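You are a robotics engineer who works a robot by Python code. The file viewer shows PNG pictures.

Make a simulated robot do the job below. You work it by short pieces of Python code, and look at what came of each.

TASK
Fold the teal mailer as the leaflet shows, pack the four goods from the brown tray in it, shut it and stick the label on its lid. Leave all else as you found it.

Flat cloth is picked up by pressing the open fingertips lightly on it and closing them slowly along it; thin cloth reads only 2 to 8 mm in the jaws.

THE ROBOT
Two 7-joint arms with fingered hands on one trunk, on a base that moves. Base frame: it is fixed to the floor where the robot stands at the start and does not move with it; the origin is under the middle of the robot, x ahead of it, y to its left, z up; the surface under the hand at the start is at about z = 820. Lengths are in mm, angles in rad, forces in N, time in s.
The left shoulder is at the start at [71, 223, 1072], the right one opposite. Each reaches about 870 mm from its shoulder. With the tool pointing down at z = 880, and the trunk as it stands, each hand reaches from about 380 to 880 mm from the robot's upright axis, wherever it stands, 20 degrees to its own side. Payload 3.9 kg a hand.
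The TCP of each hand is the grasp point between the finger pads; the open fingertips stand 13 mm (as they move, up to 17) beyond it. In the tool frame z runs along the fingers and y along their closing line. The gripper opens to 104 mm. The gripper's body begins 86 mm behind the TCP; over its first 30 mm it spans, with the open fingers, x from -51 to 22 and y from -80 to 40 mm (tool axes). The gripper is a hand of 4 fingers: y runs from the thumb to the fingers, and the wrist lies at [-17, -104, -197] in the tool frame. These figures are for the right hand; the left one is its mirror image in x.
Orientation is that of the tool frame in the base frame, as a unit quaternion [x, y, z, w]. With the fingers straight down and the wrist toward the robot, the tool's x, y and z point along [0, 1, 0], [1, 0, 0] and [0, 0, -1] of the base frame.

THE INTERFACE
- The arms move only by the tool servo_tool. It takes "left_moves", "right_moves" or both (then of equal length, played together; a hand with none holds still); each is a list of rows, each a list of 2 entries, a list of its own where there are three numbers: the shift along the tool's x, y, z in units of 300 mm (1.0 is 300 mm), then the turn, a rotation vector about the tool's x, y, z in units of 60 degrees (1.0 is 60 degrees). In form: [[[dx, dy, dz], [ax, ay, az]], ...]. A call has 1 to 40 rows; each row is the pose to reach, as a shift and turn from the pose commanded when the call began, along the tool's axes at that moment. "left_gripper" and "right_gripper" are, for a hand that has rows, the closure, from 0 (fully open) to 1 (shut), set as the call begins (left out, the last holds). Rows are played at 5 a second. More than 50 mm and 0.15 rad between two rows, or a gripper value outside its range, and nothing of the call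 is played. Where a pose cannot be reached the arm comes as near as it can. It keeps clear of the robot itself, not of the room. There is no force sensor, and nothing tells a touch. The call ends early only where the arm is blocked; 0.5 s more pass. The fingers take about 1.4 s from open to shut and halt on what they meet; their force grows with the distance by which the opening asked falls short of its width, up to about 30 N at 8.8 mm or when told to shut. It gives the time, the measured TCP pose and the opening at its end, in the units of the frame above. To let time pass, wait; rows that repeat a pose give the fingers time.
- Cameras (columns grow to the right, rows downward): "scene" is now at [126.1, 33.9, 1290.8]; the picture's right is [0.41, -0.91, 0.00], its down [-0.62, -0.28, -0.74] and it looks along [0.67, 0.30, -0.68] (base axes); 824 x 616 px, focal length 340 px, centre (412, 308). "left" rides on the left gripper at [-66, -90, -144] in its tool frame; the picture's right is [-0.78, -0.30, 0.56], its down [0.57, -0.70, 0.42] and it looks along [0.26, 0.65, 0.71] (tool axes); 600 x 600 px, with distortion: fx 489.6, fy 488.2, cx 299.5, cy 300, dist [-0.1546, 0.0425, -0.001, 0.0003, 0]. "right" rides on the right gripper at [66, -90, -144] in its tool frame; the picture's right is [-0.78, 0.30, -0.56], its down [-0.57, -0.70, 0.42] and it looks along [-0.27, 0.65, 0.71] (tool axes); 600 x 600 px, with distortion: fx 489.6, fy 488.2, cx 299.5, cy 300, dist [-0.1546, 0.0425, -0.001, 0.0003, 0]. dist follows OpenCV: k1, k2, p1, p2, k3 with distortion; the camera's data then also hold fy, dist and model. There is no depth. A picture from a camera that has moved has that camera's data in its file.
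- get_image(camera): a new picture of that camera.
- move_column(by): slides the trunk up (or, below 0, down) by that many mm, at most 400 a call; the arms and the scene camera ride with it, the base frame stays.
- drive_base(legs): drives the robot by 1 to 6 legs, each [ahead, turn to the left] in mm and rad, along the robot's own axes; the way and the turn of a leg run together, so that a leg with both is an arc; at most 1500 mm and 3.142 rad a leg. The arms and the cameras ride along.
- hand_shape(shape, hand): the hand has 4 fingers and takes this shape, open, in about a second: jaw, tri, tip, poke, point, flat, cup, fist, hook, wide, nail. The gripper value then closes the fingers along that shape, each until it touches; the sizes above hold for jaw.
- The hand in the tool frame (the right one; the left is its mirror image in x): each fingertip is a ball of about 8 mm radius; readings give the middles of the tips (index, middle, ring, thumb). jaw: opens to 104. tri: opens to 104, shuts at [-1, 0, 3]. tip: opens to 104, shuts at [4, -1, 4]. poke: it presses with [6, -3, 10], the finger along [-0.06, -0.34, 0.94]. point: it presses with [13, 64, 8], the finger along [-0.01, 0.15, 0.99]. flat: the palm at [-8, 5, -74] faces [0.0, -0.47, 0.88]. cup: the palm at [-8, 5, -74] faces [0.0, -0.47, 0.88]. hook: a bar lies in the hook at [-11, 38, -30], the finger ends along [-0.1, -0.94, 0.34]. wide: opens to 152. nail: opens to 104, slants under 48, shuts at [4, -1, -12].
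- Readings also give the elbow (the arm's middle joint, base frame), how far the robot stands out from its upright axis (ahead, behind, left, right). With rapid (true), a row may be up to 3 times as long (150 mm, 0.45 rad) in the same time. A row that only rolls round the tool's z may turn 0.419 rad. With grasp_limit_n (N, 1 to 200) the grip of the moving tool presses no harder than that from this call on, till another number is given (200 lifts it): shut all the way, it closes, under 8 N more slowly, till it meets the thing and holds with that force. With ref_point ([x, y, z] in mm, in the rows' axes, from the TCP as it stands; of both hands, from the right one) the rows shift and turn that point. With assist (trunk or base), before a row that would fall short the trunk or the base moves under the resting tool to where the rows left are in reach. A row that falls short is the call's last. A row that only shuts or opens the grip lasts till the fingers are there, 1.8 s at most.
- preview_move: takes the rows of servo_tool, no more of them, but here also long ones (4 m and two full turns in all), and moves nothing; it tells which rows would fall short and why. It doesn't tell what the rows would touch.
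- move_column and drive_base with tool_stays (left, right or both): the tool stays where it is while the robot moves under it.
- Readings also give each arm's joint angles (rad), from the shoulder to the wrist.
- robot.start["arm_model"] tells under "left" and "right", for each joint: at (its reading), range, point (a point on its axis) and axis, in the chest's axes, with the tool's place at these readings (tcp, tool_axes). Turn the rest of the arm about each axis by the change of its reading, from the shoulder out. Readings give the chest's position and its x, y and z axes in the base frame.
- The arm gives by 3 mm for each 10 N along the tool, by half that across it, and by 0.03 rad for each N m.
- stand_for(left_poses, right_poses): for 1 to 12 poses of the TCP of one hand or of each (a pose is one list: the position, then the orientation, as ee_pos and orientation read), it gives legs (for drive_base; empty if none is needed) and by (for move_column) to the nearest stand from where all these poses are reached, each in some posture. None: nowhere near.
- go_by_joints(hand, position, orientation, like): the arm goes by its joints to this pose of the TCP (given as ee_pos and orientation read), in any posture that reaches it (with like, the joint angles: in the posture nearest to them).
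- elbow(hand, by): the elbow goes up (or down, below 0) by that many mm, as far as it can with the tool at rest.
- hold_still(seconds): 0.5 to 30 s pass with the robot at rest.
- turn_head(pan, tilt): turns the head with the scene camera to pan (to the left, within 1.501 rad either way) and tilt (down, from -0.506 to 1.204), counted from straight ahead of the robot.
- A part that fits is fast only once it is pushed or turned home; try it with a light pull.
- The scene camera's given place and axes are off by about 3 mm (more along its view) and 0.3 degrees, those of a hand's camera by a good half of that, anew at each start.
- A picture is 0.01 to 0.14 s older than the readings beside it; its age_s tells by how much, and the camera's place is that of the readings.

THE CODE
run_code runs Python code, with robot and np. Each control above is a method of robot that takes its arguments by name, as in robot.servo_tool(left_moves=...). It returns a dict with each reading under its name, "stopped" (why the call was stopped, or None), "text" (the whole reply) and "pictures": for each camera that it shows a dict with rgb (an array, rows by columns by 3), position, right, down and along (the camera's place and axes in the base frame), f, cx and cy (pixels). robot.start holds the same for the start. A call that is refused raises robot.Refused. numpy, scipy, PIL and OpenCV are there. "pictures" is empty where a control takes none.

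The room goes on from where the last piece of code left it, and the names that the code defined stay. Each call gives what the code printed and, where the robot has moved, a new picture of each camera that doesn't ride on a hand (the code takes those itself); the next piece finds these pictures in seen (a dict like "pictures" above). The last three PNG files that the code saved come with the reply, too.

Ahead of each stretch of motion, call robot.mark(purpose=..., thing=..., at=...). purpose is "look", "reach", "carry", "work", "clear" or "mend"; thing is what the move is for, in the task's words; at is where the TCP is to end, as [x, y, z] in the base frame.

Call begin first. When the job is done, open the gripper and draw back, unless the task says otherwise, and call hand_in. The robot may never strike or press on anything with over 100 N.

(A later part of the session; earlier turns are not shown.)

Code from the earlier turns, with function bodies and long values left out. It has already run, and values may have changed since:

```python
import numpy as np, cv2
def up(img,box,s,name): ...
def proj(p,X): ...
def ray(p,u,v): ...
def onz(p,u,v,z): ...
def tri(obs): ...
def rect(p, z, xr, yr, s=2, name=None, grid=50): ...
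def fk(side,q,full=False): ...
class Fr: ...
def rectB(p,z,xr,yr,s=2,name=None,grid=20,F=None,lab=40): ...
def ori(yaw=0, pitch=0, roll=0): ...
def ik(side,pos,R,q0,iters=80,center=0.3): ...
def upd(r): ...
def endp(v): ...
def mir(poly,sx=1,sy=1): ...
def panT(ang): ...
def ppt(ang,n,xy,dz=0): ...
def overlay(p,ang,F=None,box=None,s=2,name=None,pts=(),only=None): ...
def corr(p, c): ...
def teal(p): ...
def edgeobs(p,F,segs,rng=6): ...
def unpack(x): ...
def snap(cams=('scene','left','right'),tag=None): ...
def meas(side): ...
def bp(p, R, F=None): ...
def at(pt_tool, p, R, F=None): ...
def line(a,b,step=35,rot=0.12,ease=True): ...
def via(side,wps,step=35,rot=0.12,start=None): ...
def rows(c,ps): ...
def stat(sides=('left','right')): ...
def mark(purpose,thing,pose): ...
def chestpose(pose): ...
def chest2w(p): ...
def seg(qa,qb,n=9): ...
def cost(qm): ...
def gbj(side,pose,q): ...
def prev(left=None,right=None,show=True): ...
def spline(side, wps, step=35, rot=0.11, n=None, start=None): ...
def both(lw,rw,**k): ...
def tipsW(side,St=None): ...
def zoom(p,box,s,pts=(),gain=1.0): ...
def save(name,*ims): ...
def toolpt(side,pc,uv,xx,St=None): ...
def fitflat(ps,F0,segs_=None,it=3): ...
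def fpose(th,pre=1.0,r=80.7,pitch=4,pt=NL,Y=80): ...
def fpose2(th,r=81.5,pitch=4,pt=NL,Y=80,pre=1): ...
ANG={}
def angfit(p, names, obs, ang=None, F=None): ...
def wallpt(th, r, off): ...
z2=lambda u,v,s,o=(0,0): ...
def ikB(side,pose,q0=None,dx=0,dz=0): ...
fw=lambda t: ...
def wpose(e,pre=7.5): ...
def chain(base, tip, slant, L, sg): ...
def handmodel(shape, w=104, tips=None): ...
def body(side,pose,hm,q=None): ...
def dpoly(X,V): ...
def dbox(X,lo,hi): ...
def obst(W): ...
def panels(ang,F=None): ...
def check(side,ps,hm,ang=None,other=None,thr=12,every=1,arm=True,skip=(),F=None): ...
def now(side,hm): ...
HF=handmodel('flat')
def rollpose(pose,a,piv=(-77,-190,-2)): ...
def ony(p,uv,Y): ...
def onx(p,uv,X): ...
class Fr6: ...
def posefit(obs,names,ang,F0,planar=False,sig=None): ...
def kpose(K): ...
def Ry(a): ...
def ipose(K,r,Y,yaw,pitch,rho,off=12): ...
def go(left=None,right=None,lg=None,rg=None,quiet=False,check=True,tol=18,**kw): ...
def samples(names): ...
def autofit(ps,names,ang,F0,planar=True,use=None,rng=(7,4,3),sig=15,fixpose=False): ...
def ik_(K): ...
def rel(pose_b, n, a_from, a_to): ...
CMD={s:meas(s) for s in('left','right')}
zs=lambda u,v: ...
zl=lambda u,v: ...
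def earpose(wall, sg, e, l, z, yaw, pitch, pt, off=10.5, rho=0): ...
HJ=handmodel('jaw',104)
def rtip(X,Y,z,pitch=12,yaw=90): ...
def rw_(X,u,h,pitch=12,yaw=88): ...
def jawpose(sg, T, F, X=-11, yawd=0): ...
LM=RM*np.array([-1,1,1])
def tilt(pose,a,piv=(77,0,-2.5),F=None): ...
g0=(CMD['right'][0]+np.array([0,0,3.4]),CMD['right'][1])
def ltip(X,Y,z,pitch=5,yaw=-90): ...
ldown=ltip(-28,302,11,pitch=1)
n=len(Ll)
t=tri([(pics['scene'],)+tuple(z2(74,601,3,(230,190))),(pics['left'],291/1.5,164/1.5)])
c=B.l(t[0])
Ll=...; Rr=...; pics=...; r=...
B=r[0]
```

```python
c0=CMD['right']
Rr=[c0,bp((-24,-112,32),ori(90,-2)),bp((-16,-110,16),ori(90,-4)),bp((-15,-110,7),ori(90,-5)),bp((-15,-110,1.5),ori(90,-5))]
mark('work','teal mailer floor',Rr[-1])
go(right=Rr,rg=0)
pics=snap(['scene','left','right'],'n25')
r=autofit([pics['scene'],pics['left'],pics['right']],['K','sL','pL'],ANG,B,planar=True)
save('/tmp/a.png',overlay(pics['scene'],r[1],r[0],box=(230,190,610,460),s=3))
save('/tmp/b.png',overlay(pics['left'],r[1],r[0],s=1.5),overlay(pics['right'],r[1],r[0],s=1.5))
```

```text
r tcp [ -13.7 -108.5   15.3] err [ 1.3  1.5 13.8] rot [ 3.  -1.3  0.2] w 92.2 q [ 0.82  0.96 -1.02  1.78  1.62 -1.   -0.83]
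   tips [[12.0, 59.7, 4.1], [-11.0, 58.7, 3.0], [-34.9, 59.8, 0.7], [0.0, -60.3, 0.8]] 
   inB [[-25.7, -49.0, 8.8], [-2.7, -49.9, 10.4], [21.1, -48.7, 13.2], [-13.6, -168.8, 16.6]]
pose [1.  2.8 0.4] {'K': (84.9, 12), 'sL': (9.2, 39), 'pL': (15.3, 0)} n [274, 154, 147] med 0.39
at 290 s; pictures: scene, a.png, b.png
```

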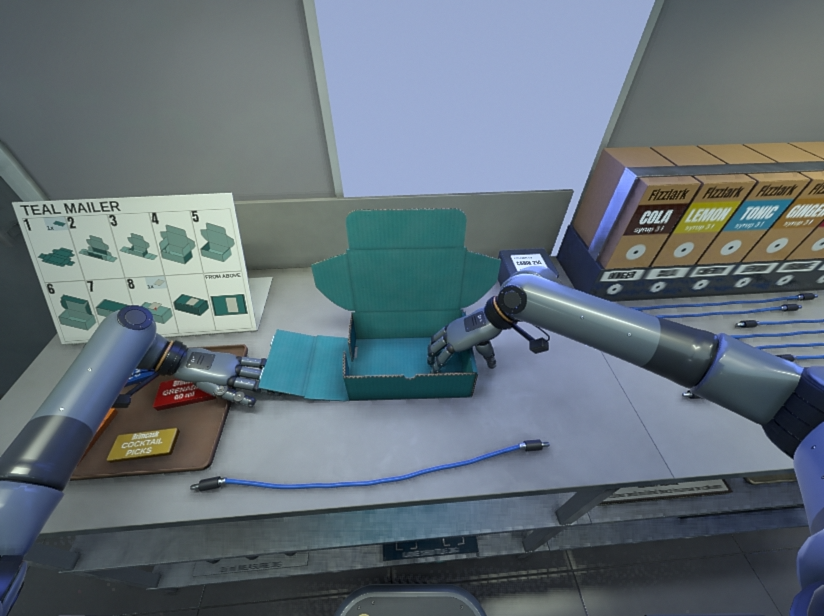

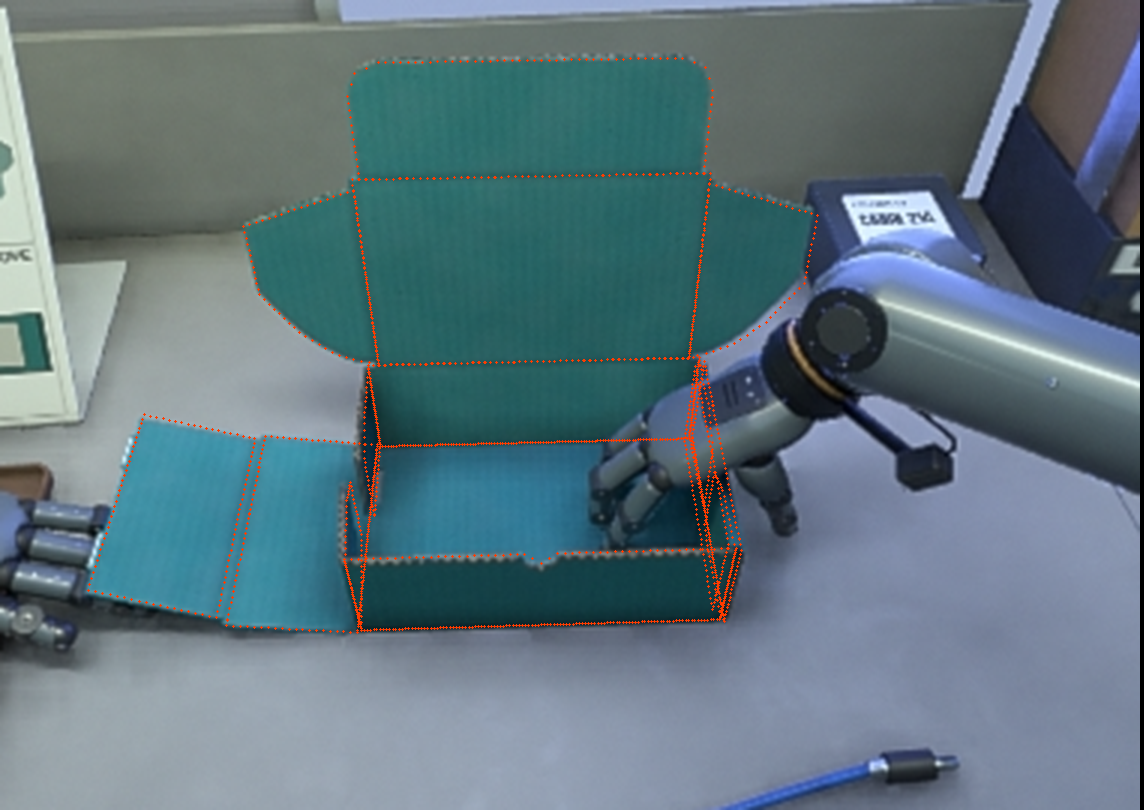

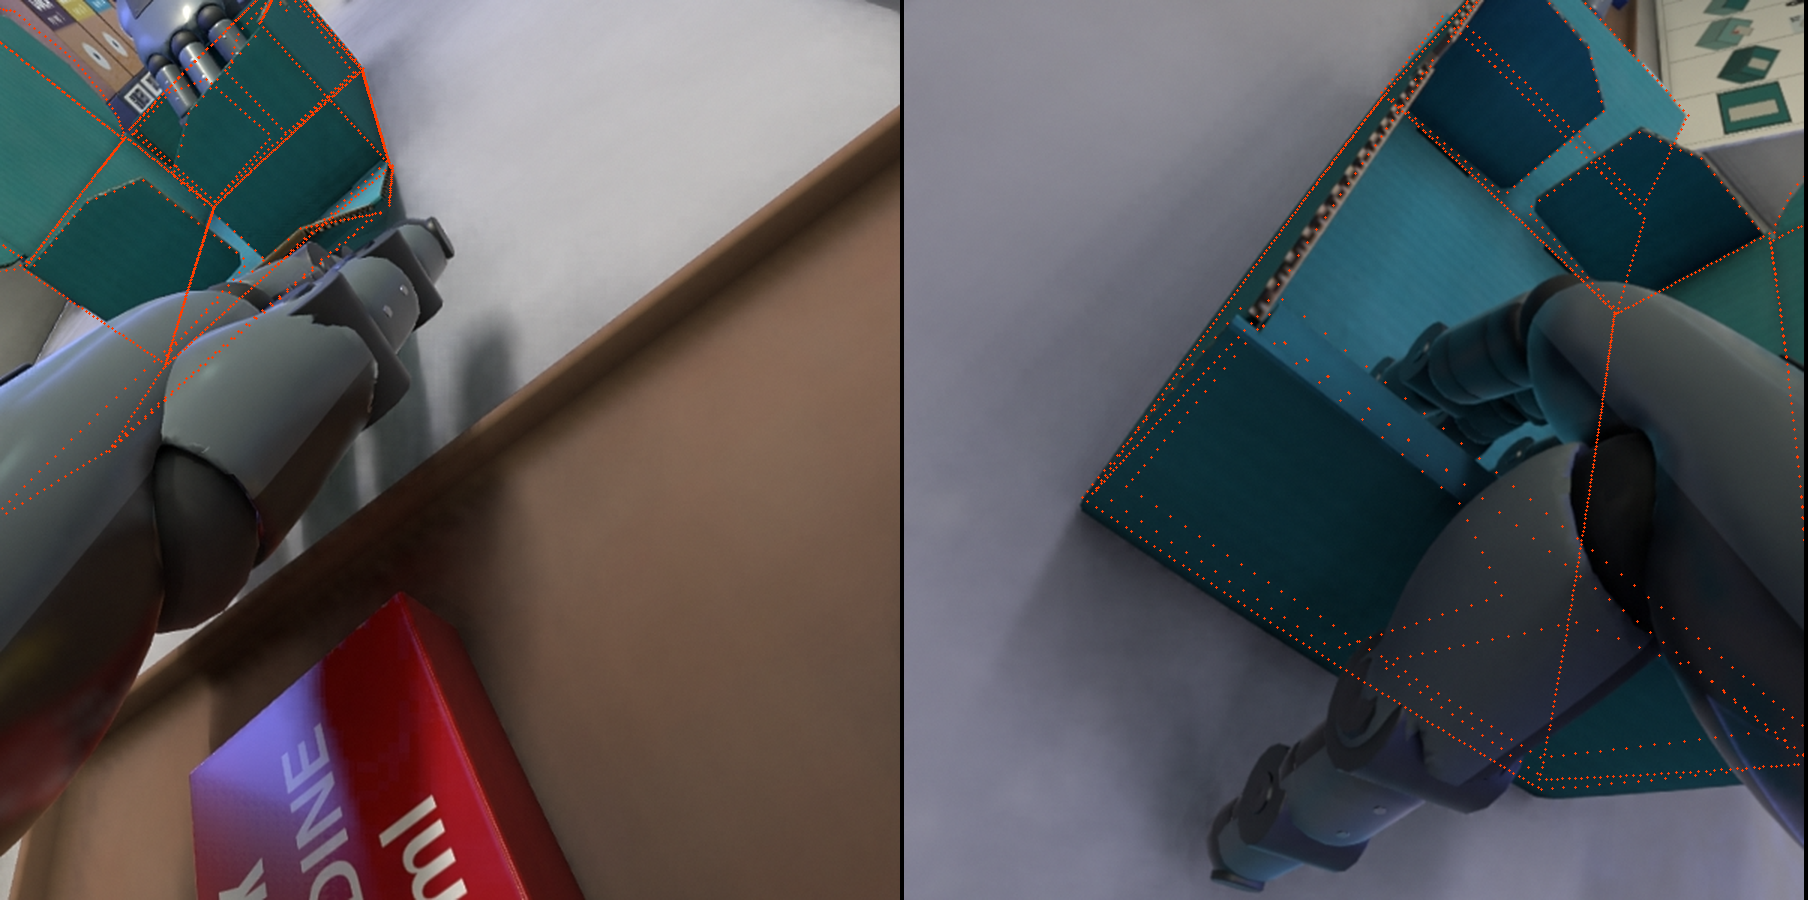

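```python
B=r[0]
print(np.round(B.l(CMD['left'][0]+CMD['left'][1]@LM)))
def lw_(X,u,h,pitch=12,yaw=-88): return ltip(X,119.7+u,h,pitch,yaw)
W=[lw_(-30,108,32,13),lw_(-22,86,49,14),lw_(-12,60,56,14),lw_(-6,33,66,12),lw_(-4,12,73,10)]
Ll=spline('left',W,step=22)
W2=[lw_(-4,10,92,10),lw_(-4,-4,110,9),lw_(-4,-25,113,7),lw_(-4,-48,108,3),bp((-12,119.7+42,100),ori(-89,0))]
L2=spline('left',W2,step=16,start=Ll[-1])
for p_ in L2: print(np.round(B.l(p_[0]+p_[1]@LM)),end=' ')
check('left',Ll+L2,HF,ang=ANG,thr=10,skip=('sL','pL','iL'),other=now('right',HJ))
mark('work','teal mailer left side wall',Ll[-1])
go(left=Ll)
pics=snap(['scene','left','right'],'n26')
a=ANG|{'sL':88,'pL':4,'iL':4}
r=autofit([pics['scene'],pics['left'],pics['right']],['K','sL','pL'],a,B,planar=True)
save('/tmp/a.png',overlay(pics['scene'],r[1],r[0],box=(230,190,610,460),s=3))
save('/tmp/b.png',overlay(pics['left'],r[1],r[0],s=1.5),overlay(pics['right'],r[1],r[0],s=1.5))
```

```text
[-34. 243.  10.]
[ -4. 131.  86.] [ -4. 126. 100.] [ -4. 114. 110.] [ -4.  97. 113.] [ -4.  78. 109.] [ -3.  65. 110.] [  1.  57. 118.] left jm 0.48 {'eFL': (2, 'm2', 6)}
l tcp [-20.5 231.4  40.2] err [-1.8  0.4  3.4] rot [ 0.2 -0.1 -0.1] w 96.3 q [ 0.25  0.75 -0.13  1.75  1.55 -1.5  -1.12]
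   tips [[-15.4, 95.5, -23.8], [10.1, 106.2, -18.9], [39.4, 97.4, -23.1], [-41.7, 56.1, -47.4]] 
   inB [[-33.0, 140.9, 79.8], [-7.1, 130.3, 76.9], [21.9, 140.7, 79.6], [-60.7, 182.8, 96.3]]
pose [ 1.6 -0.4 -0.7] {'K': (85.2, 1), 'sL': (90.4, 33), 'pL': (-0.8, 0)} n [235, 161, 57] med 0.31
at 294 s; pictures: scene, a.png, b.png
```

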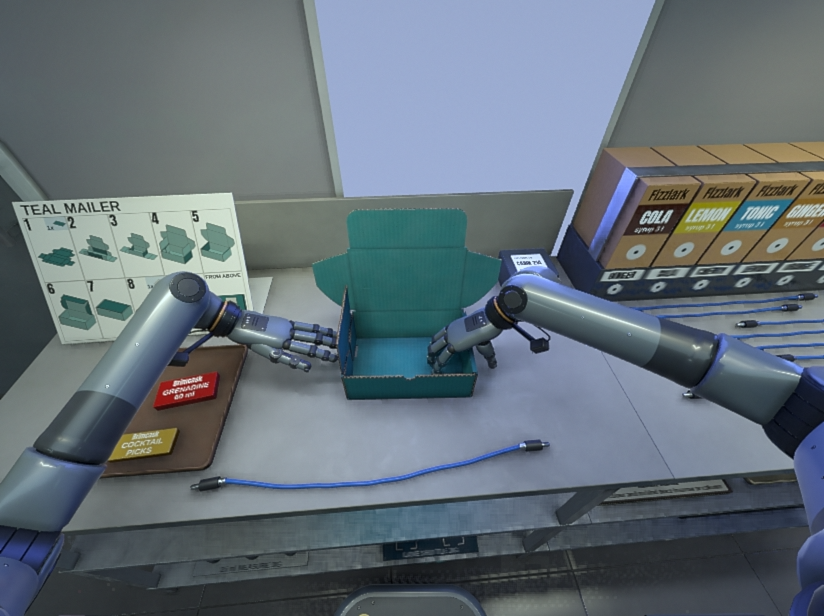

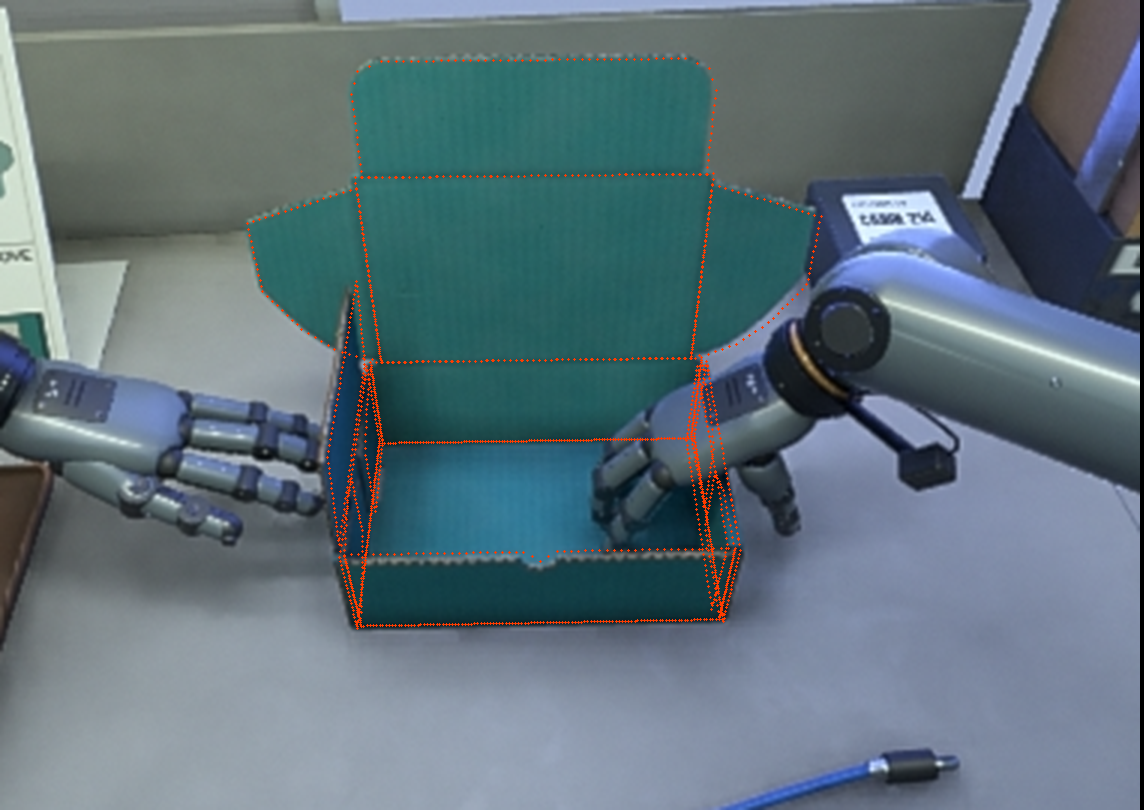

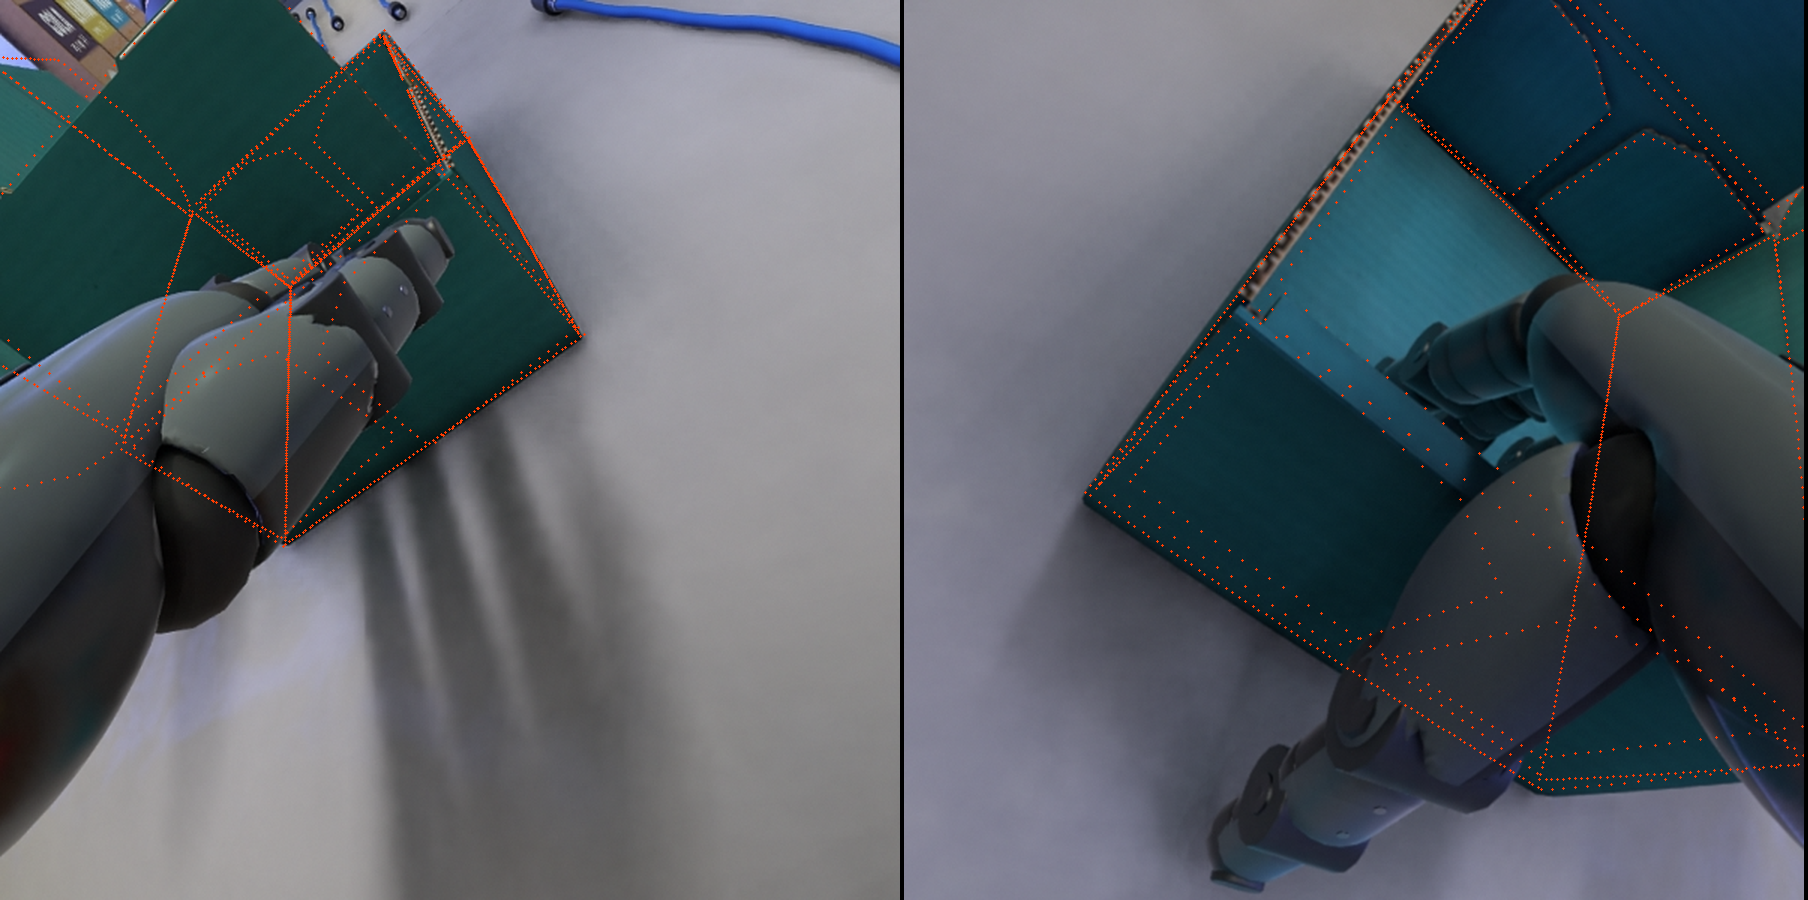

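```python
B=r[0]
W2=[lw_(-4,10,92,10),lw_(-4,-4,110,9),lw_(-4,-25,112,7),lw_(-4,-46,107,3),bp((-12,119.7+42,99),ori(-89,0))]
L2=spline('left',W2,step=16)
mark('work','teal mailer left inner panel',L2[-1])
go(left=L2)
upd(robot.hand_shape(shape='jaw',hand='left')); stat(['left'])
pics=snap(['scene','left','right'],'n27')
a=ANG|{'sL':88,'pL':38,'iL':38}
save('/tmp/a.png',overlay(pics['scene'],a,B,box=(280,250,540,430),s=4.5))
save('/tmp/b.png',overlay(pics['left'],a,B,s=1.5),overlay(pics['right'],a,B,s=1.5))
```

```text
l tcp [-14.7 161.1 103. ] err [-2.7 -0.6  4. ] rot [-0.1 -0.5 -0.2] w 96.3 q [ 0.46  0.74 -0.3   1.89  1.42 -1.56 -0.81]
   tips [[-15.4, 95.5, -23.8], [11.3, 107.4, -20.4], [39.4, 97.4, -23.1], [-41.7, 56.1, -47.4]] 
   inB [[-29.0, 65.4, 126.7], [-2.1, 53.9, 123.6], [25.9, 64.3, 126.5], [-56.0, 104.5, 150.1]]
l tcp [-13.2 161.2 104.5] err [-1.2 -0.5  5.5] rot [-0.4 -0.5 -0.1] w 96.8 q [ 0.46  0.74 -0.3   1.89  1.43 -1.56 -0.81]
   tips [[-11.6, 58.2, 3.3], [11.3, 65.0, 3.3], [34.8, 63.8, -1.1], [-8.6, -54.0, 2.3]] 
   inB [[-23.8, 102.8, 101.5], [-0.8, 96.3, 101.7], [22.6, 98.0, 106.3], [-22.6, 215.0, 101.7]]
at 299 s; pictures: scene, a.png, b.png
```

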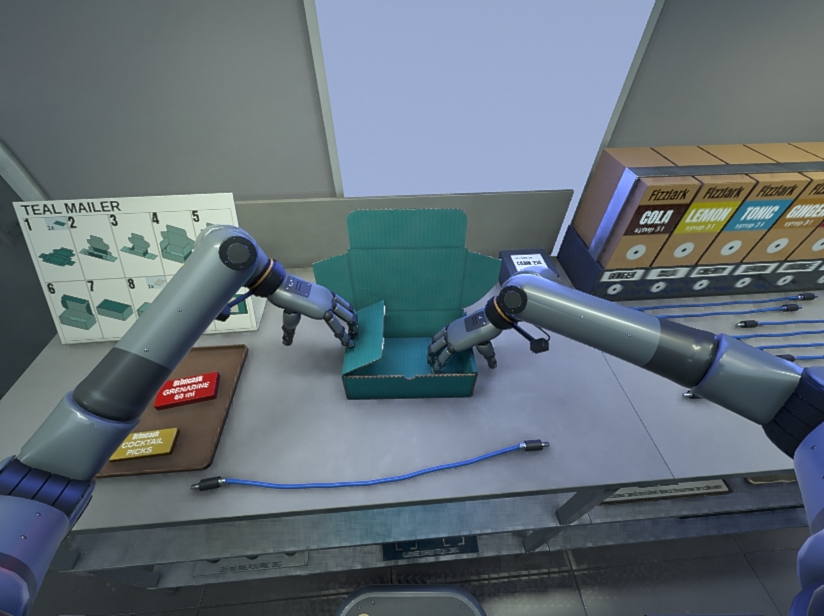

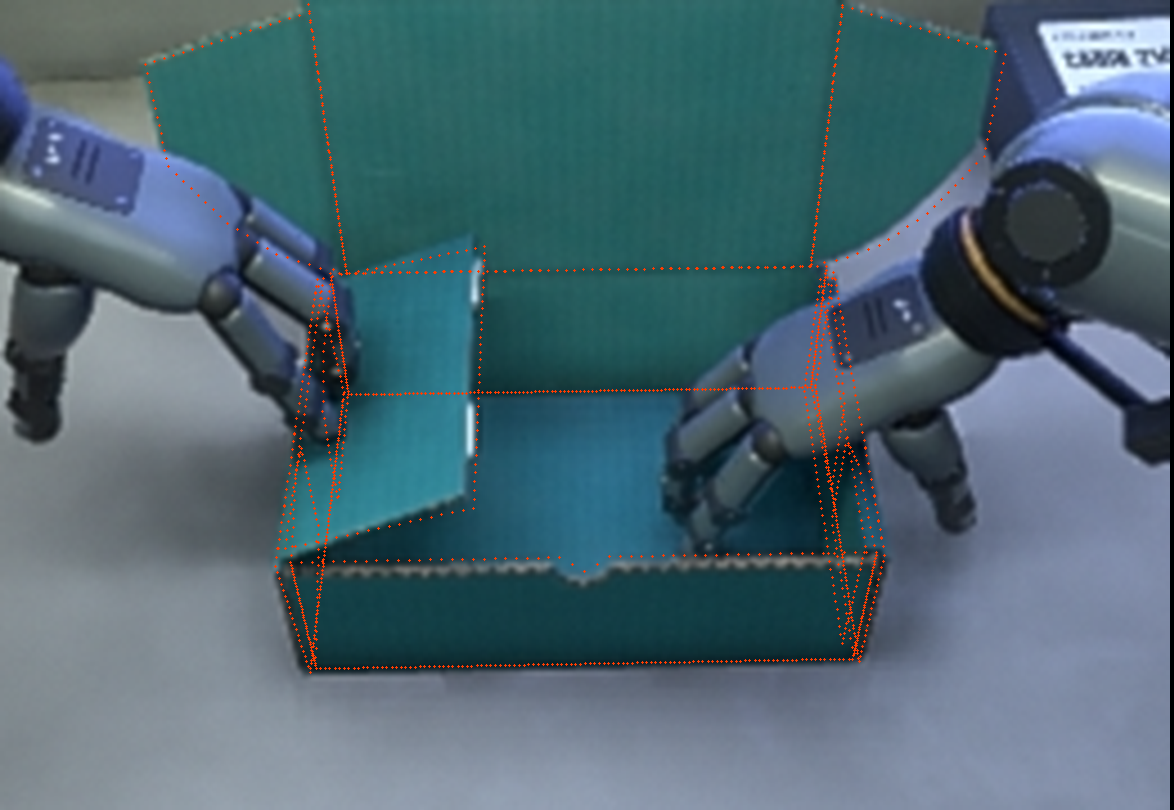

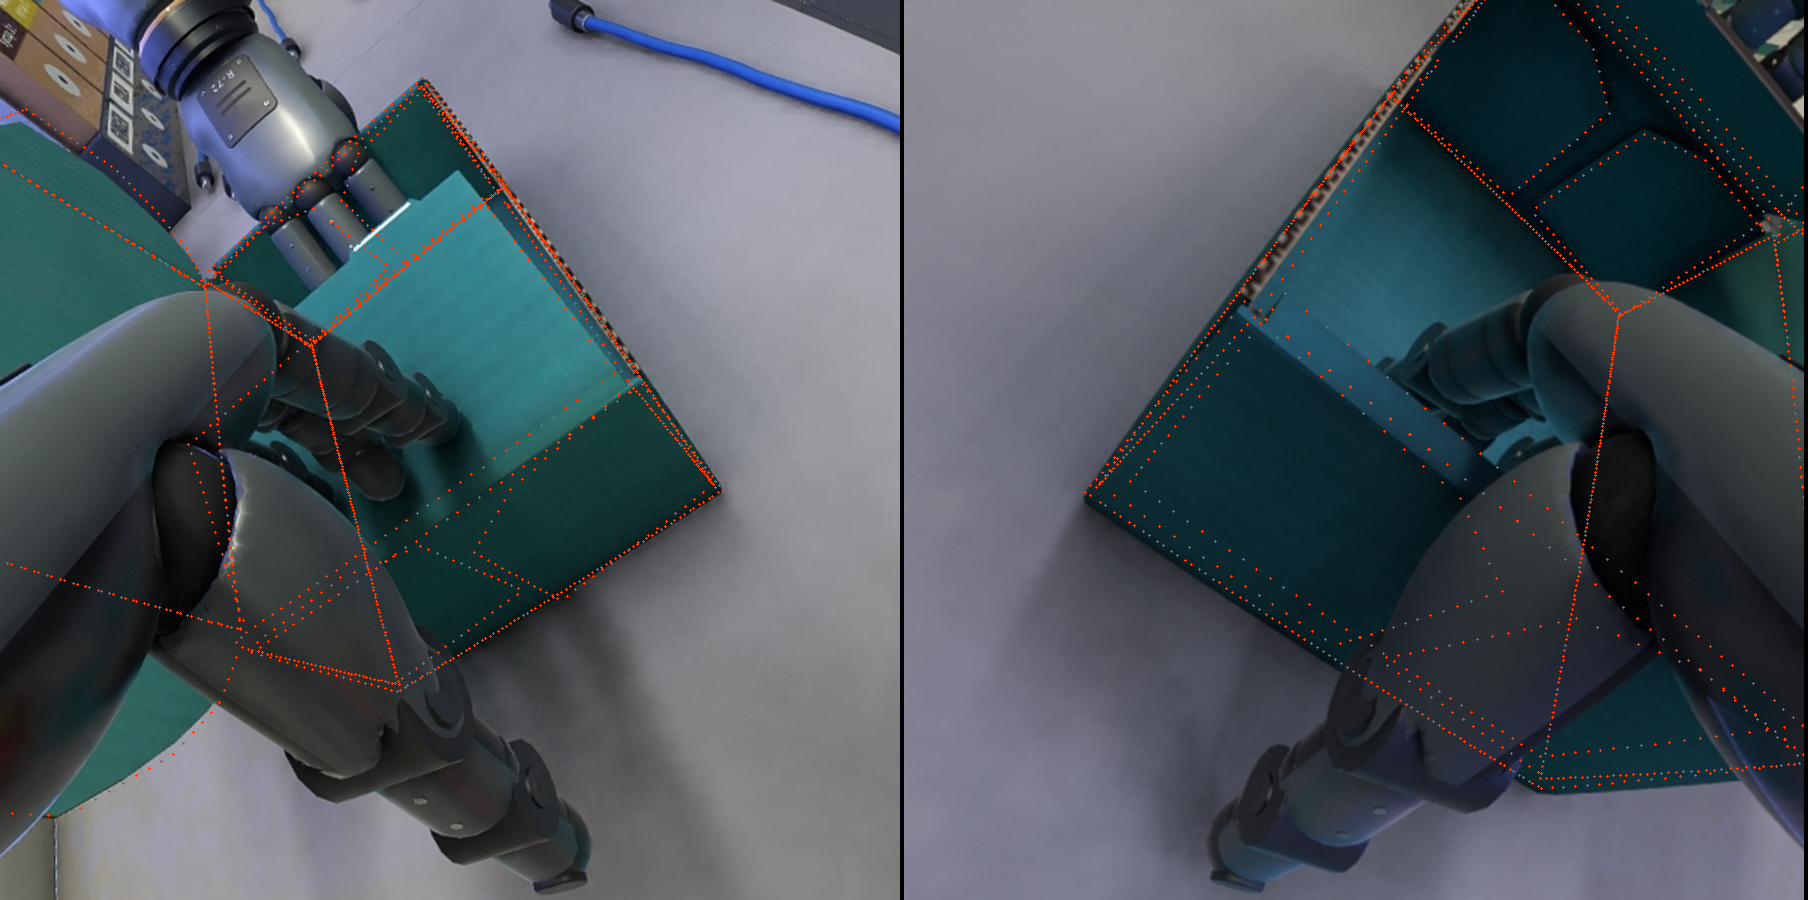

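```python
S1,c1,psi=jawpose(1,(-11,50),(60,90),yawd=1)
p0r=B.l(CMD['left'][0]); p1r=B.l(S1[0])
Ll=[bp(p0r+(p1r-p0r)*t+np.array([0,0,dz]),ori(-89,psi*t)) for t,dz in ((0.25,2),(0.5,2),(0.75,2),(1,0))]
S2,c2,psi2=jawpose(1,(-11,39),(48,45),yawd=1)
mark('work','teal mailer left inner panel',S2)
go(left=Ll,lg=c1,grasp_limit_n=200)
pics=snap(['scene','left'],'n28')
a=ANG|{'sL':90,'pL':50,'iL':45}
save('/tmp/a.png',overlay(pics['scene'],a,B,box=(280,250,540,430),s=4.5))
save('/tmp/b.png',overlay(pics['left'],a,B,s=1.5))
```

```text
l tcp [-15.2  97.6  75.5] err [-4.2  1.   3. ] rot [-0.1 -0.2  0.4] w 61.7 q [ 0.31  0.54 -0.17  1.74  1.66 -1.38 -1.09]
   tips [[-10.2, 38.3, 3.8], [10.6, 39.5, 3.8], [34.5, 40.9, 1.4], [-0.4, -37.7, 2.8]] 
   inB [[-24.6, 62.1, 91.0], [-3.8, 61.6, 91.6], [20.1, 62.1, 94.5], [-16.3, 129.0, 54.5]]
at 301 s; pictures: scene, a.png, b.png
```

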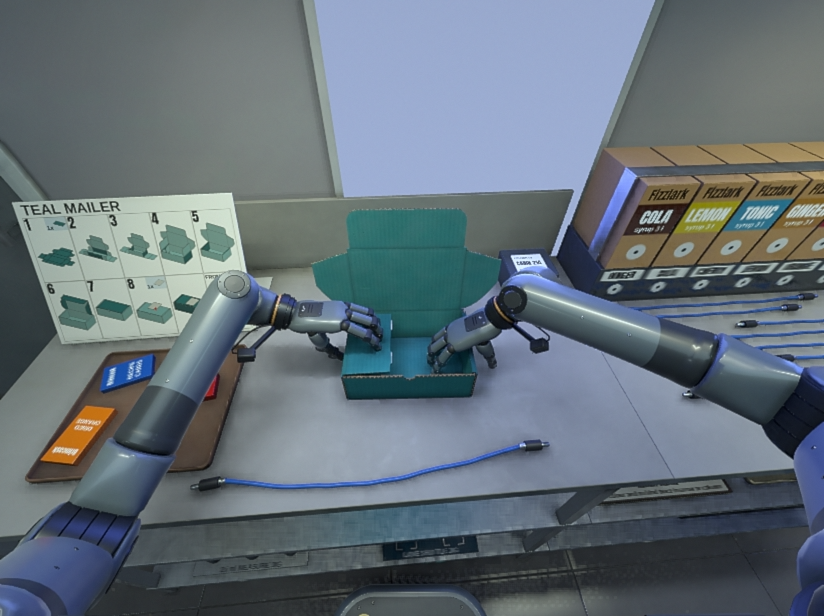

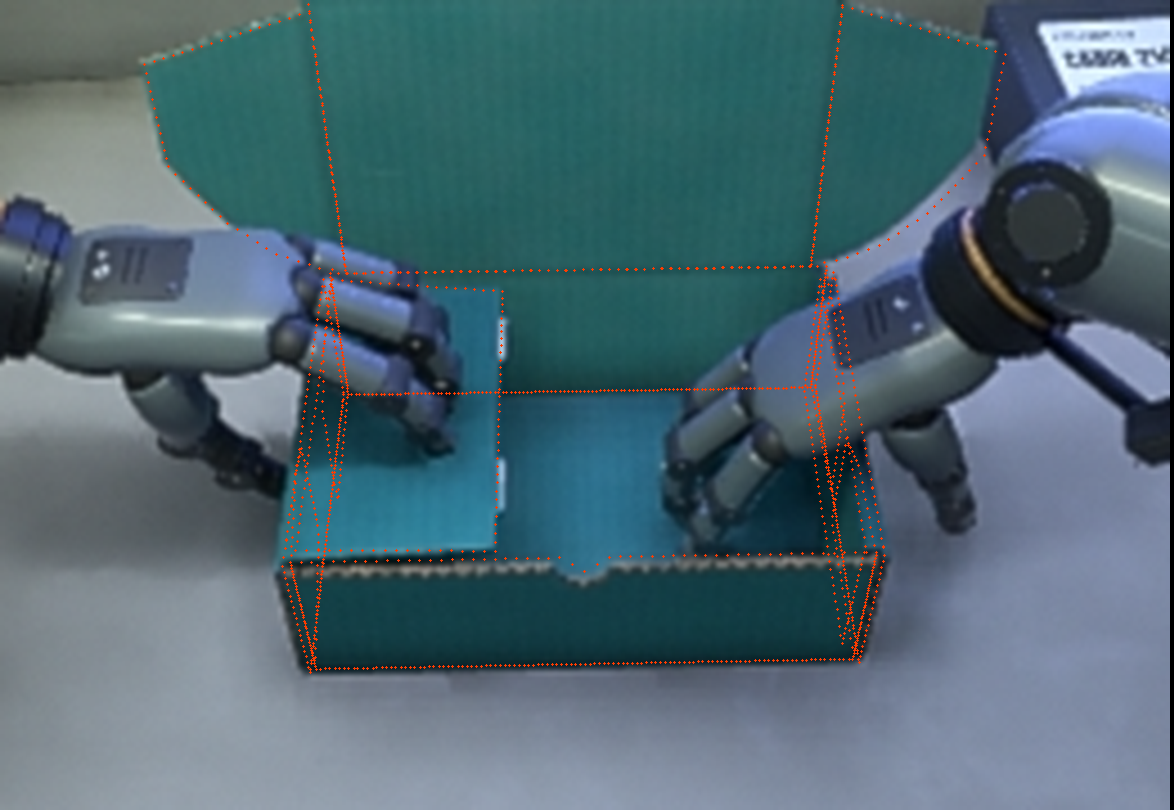

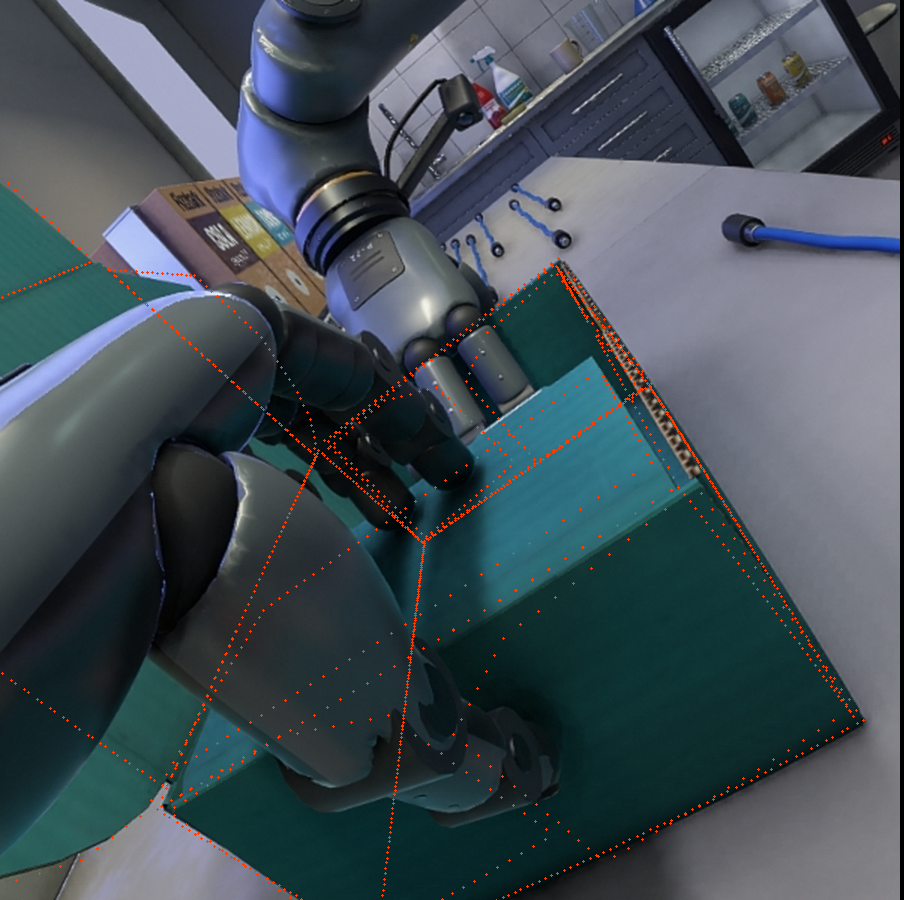

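```python
go(left=spline('left',[S2],n=5),lg=c2)
S3,c3,psi3=jawpose(1,(-12,34),(15,33.5),yawd=0)
go(left=spline('left',[S3],n=2)+[S3]*4,lg=1.0)
pics=snap(['scene','left','right'],'n29')
save('/tmp/a.png',zoom(pics['scene'],(310,300,400,410),7,gain=1.6),zoom(pics['right'],(280,0,600,240),2.8,gain=2.2))
save('/tmp/c.png',zoom(pics['left'],(50,150,550,600),2,gain=1.8))
```

```text
l tcp [-14.4 101.7  49.6] err [-3.4  0.2  4.8] rot [ 0.1 -0.5 -0.1] w 39.3 q [ 0.43  0.61 -0.4   1.82  1.34 -1.41 -0.86]
   tips [[-8.5, 26.1, 4.1], [11.2, 29.0, 4.3], [31.8, 24.9, 0.4], [-0.7, -28.4, 1.9]] 
   inB [[-22.5, 75.2, 48.0], [-2.7, 72.6, 48.3], [17.8, 77.4, 51.9], [-15.5, 129.7, 44.8]]
l tcp [-13.1 116.5  42.8] err [-2.1 -1.7  6.2] rot [ 0.  -0.3 -0. ] w 20.8 q [ 0.46  0.64 -0.45  1.81  1.29 -1.46 -0.83]
   tips [[-8.3, 17.2, 3.9], [11.0, 18.3, 2.8], [30.9, 17.3, -0.3], [-0.4, -13.8, 0.5]] 
   inB [[-21.4, 99.4, 38.5], [-2.1, 98.2, 39.7], [17.8, 99.2, 42.9], [-13.5, 130.3, 42.5]]
at 308 s; pictures: scene, a.png, c.png
```

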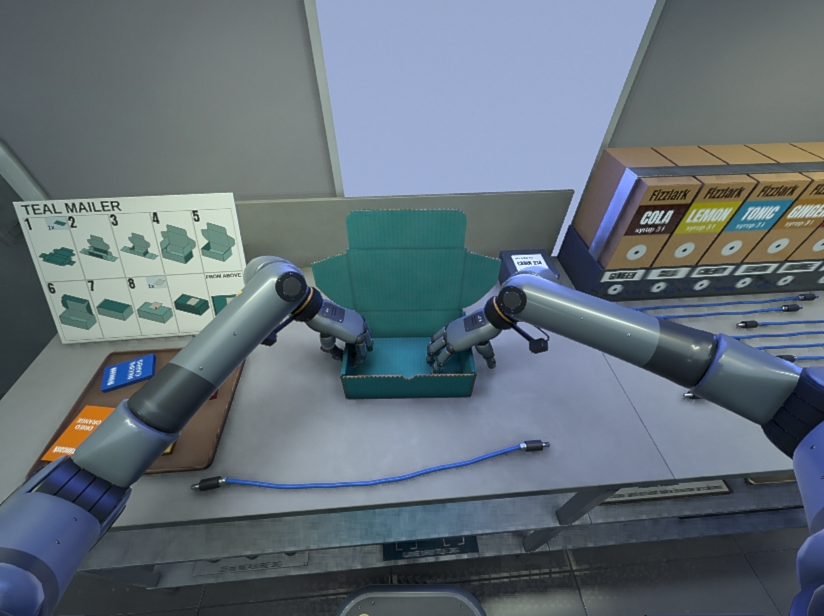

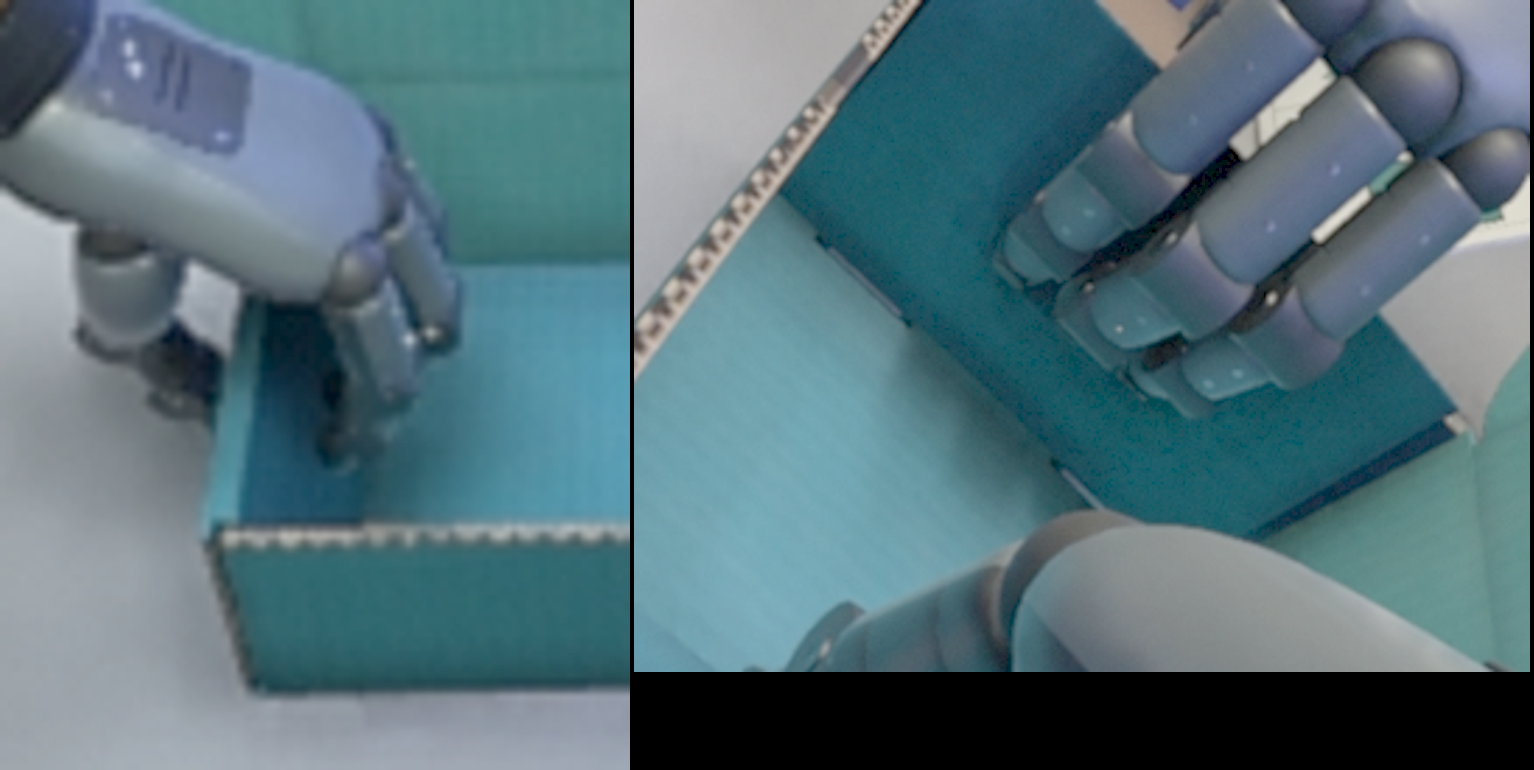

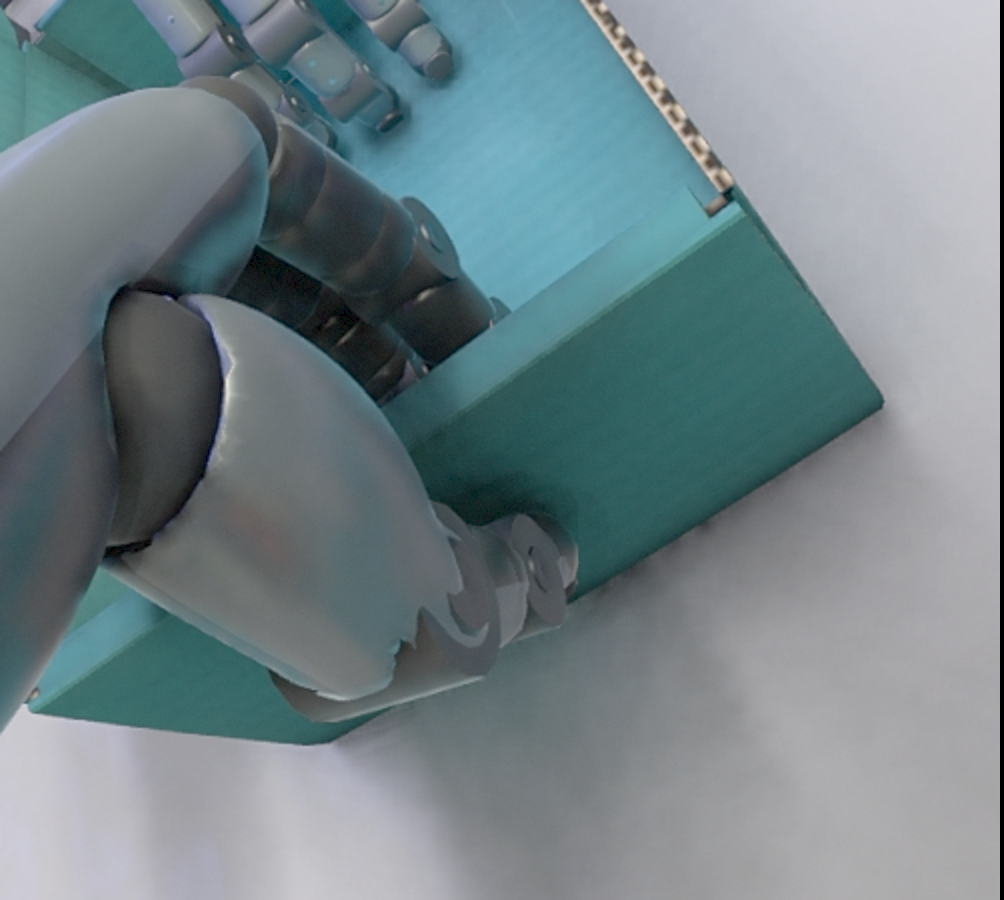

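```python
P_=bp(B.l(S3[0])+np.array([0,0,7.5]),ori(-90,0))
go(left=[P_]*4)
pics=snap(['scene','left','right'],'n30')
save('/tmp/a.png',zoom(pics['scene'],(310,300,400,410),7,gain=1.6),zoom(pics['right'],(280,0,600,240),2.8,gain=2.2))
```

```text
l tcp [-13.6 120.2  44.6] err [-2.6  2.   0.5] rot [ 0.5 -0.2  0.1] w 10.0 q [ 0.45  0.65 -0.44  1.82  1.3  -1.46 -0.84]
   tips [[-8.6, 9.7, 3.1], [11.3, 10.4, 1.6], [29.8, 10.5, -1.0], [0.9, -9.9, 1.7]] 
   inB [[-22.2, 110.5, 41.4], [-2.3, 109.8, 42.9], [16.2, 109.7, 45.6], [-12.8, 130.1, 42.9]]
at 313 s; pictures: scene, a.png
```

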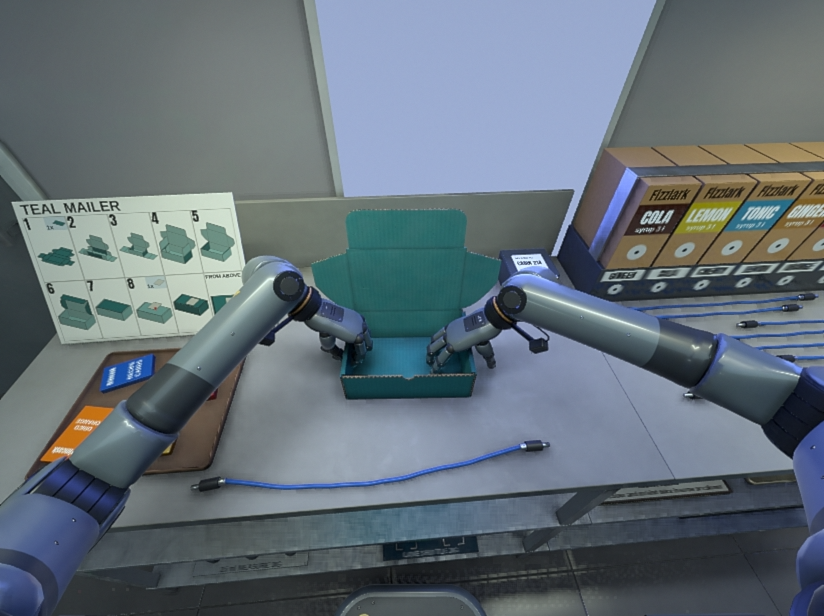

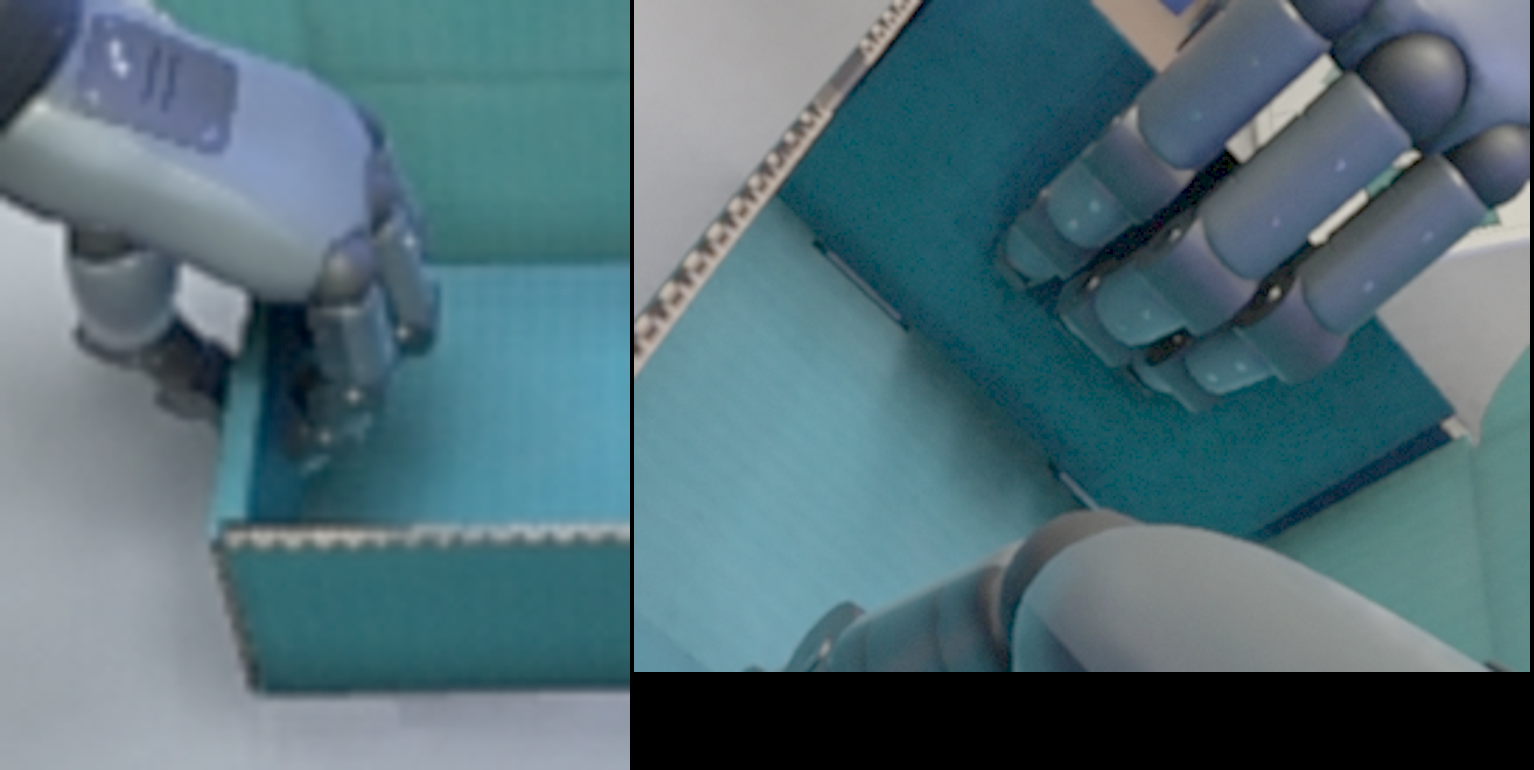

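```python
P_=bp((-11,119.5,37),ori(-90,0))
go(left=[P_]*2)
up1=bp((-12,119,112),ori(-90,0))
mark('clear','teal mailer left inner panel',up1)
go(left=[bp((-11,119,41),ori(-90,0)),bp((-11,118,48),ori(-90,0)),bp((-11,118,80),ori(-90,0)),up1],lg=0.1)
pics=snap(['scene','left','right'],'n31')
save('/tmp/a.png',zoom(pics['scene'],(310,300,400,410),7,gain=1.6),zoom(pics['right'],(280,0,600,240),2.8,gain=2.2))
save('/tmp/c.png',zoom(pics['left'],(0,0,600,600),1.6,gain=1.5))
```

```text
l tcp [-13.6 119.8  44.2] err [-2.6  0.3  7.2] rot [ 0.  -0.2  0. ] w 9.7 q [ 0.45  0.64 -0.44  1.81  1.3  -1.45 -0.85]
   tips [[-8.6, 9.7, 3.1], [10.8, 9.7, 1.2], [29.8, 9.8, -2.5], [0.9, -9.9, 1.7]] 
   inB [[-22.2, 110.1, 41.0], [-2.8, 110.1, 43.0], [16.1, 110.0, 46.8], [-12.7, 129.7, 42.5]]
l tcp [-15.5 117.3 114.3] err [-3.5 -1.7  2.3] rot [-0.1 -0.4  0. ] w 60.7 q [ 0.52  0.68 -0.36  1.9   1.38 -1.56 -0.73]
   tips [[-9.3, 39.0, 4.1], [11.4, 40.8, 3.7], [33.1, 37.4, 0.8], [0.6, -40.3, 3.5]] 
   inB [[-24.8, 78.3, 110.2], [-4.1, 76.5, 110.7], [17.6, 79.9, 113.7], [-14.9, 157.6, 110.7]]
at 319 s; pictures: scene, a.png, c.png
```

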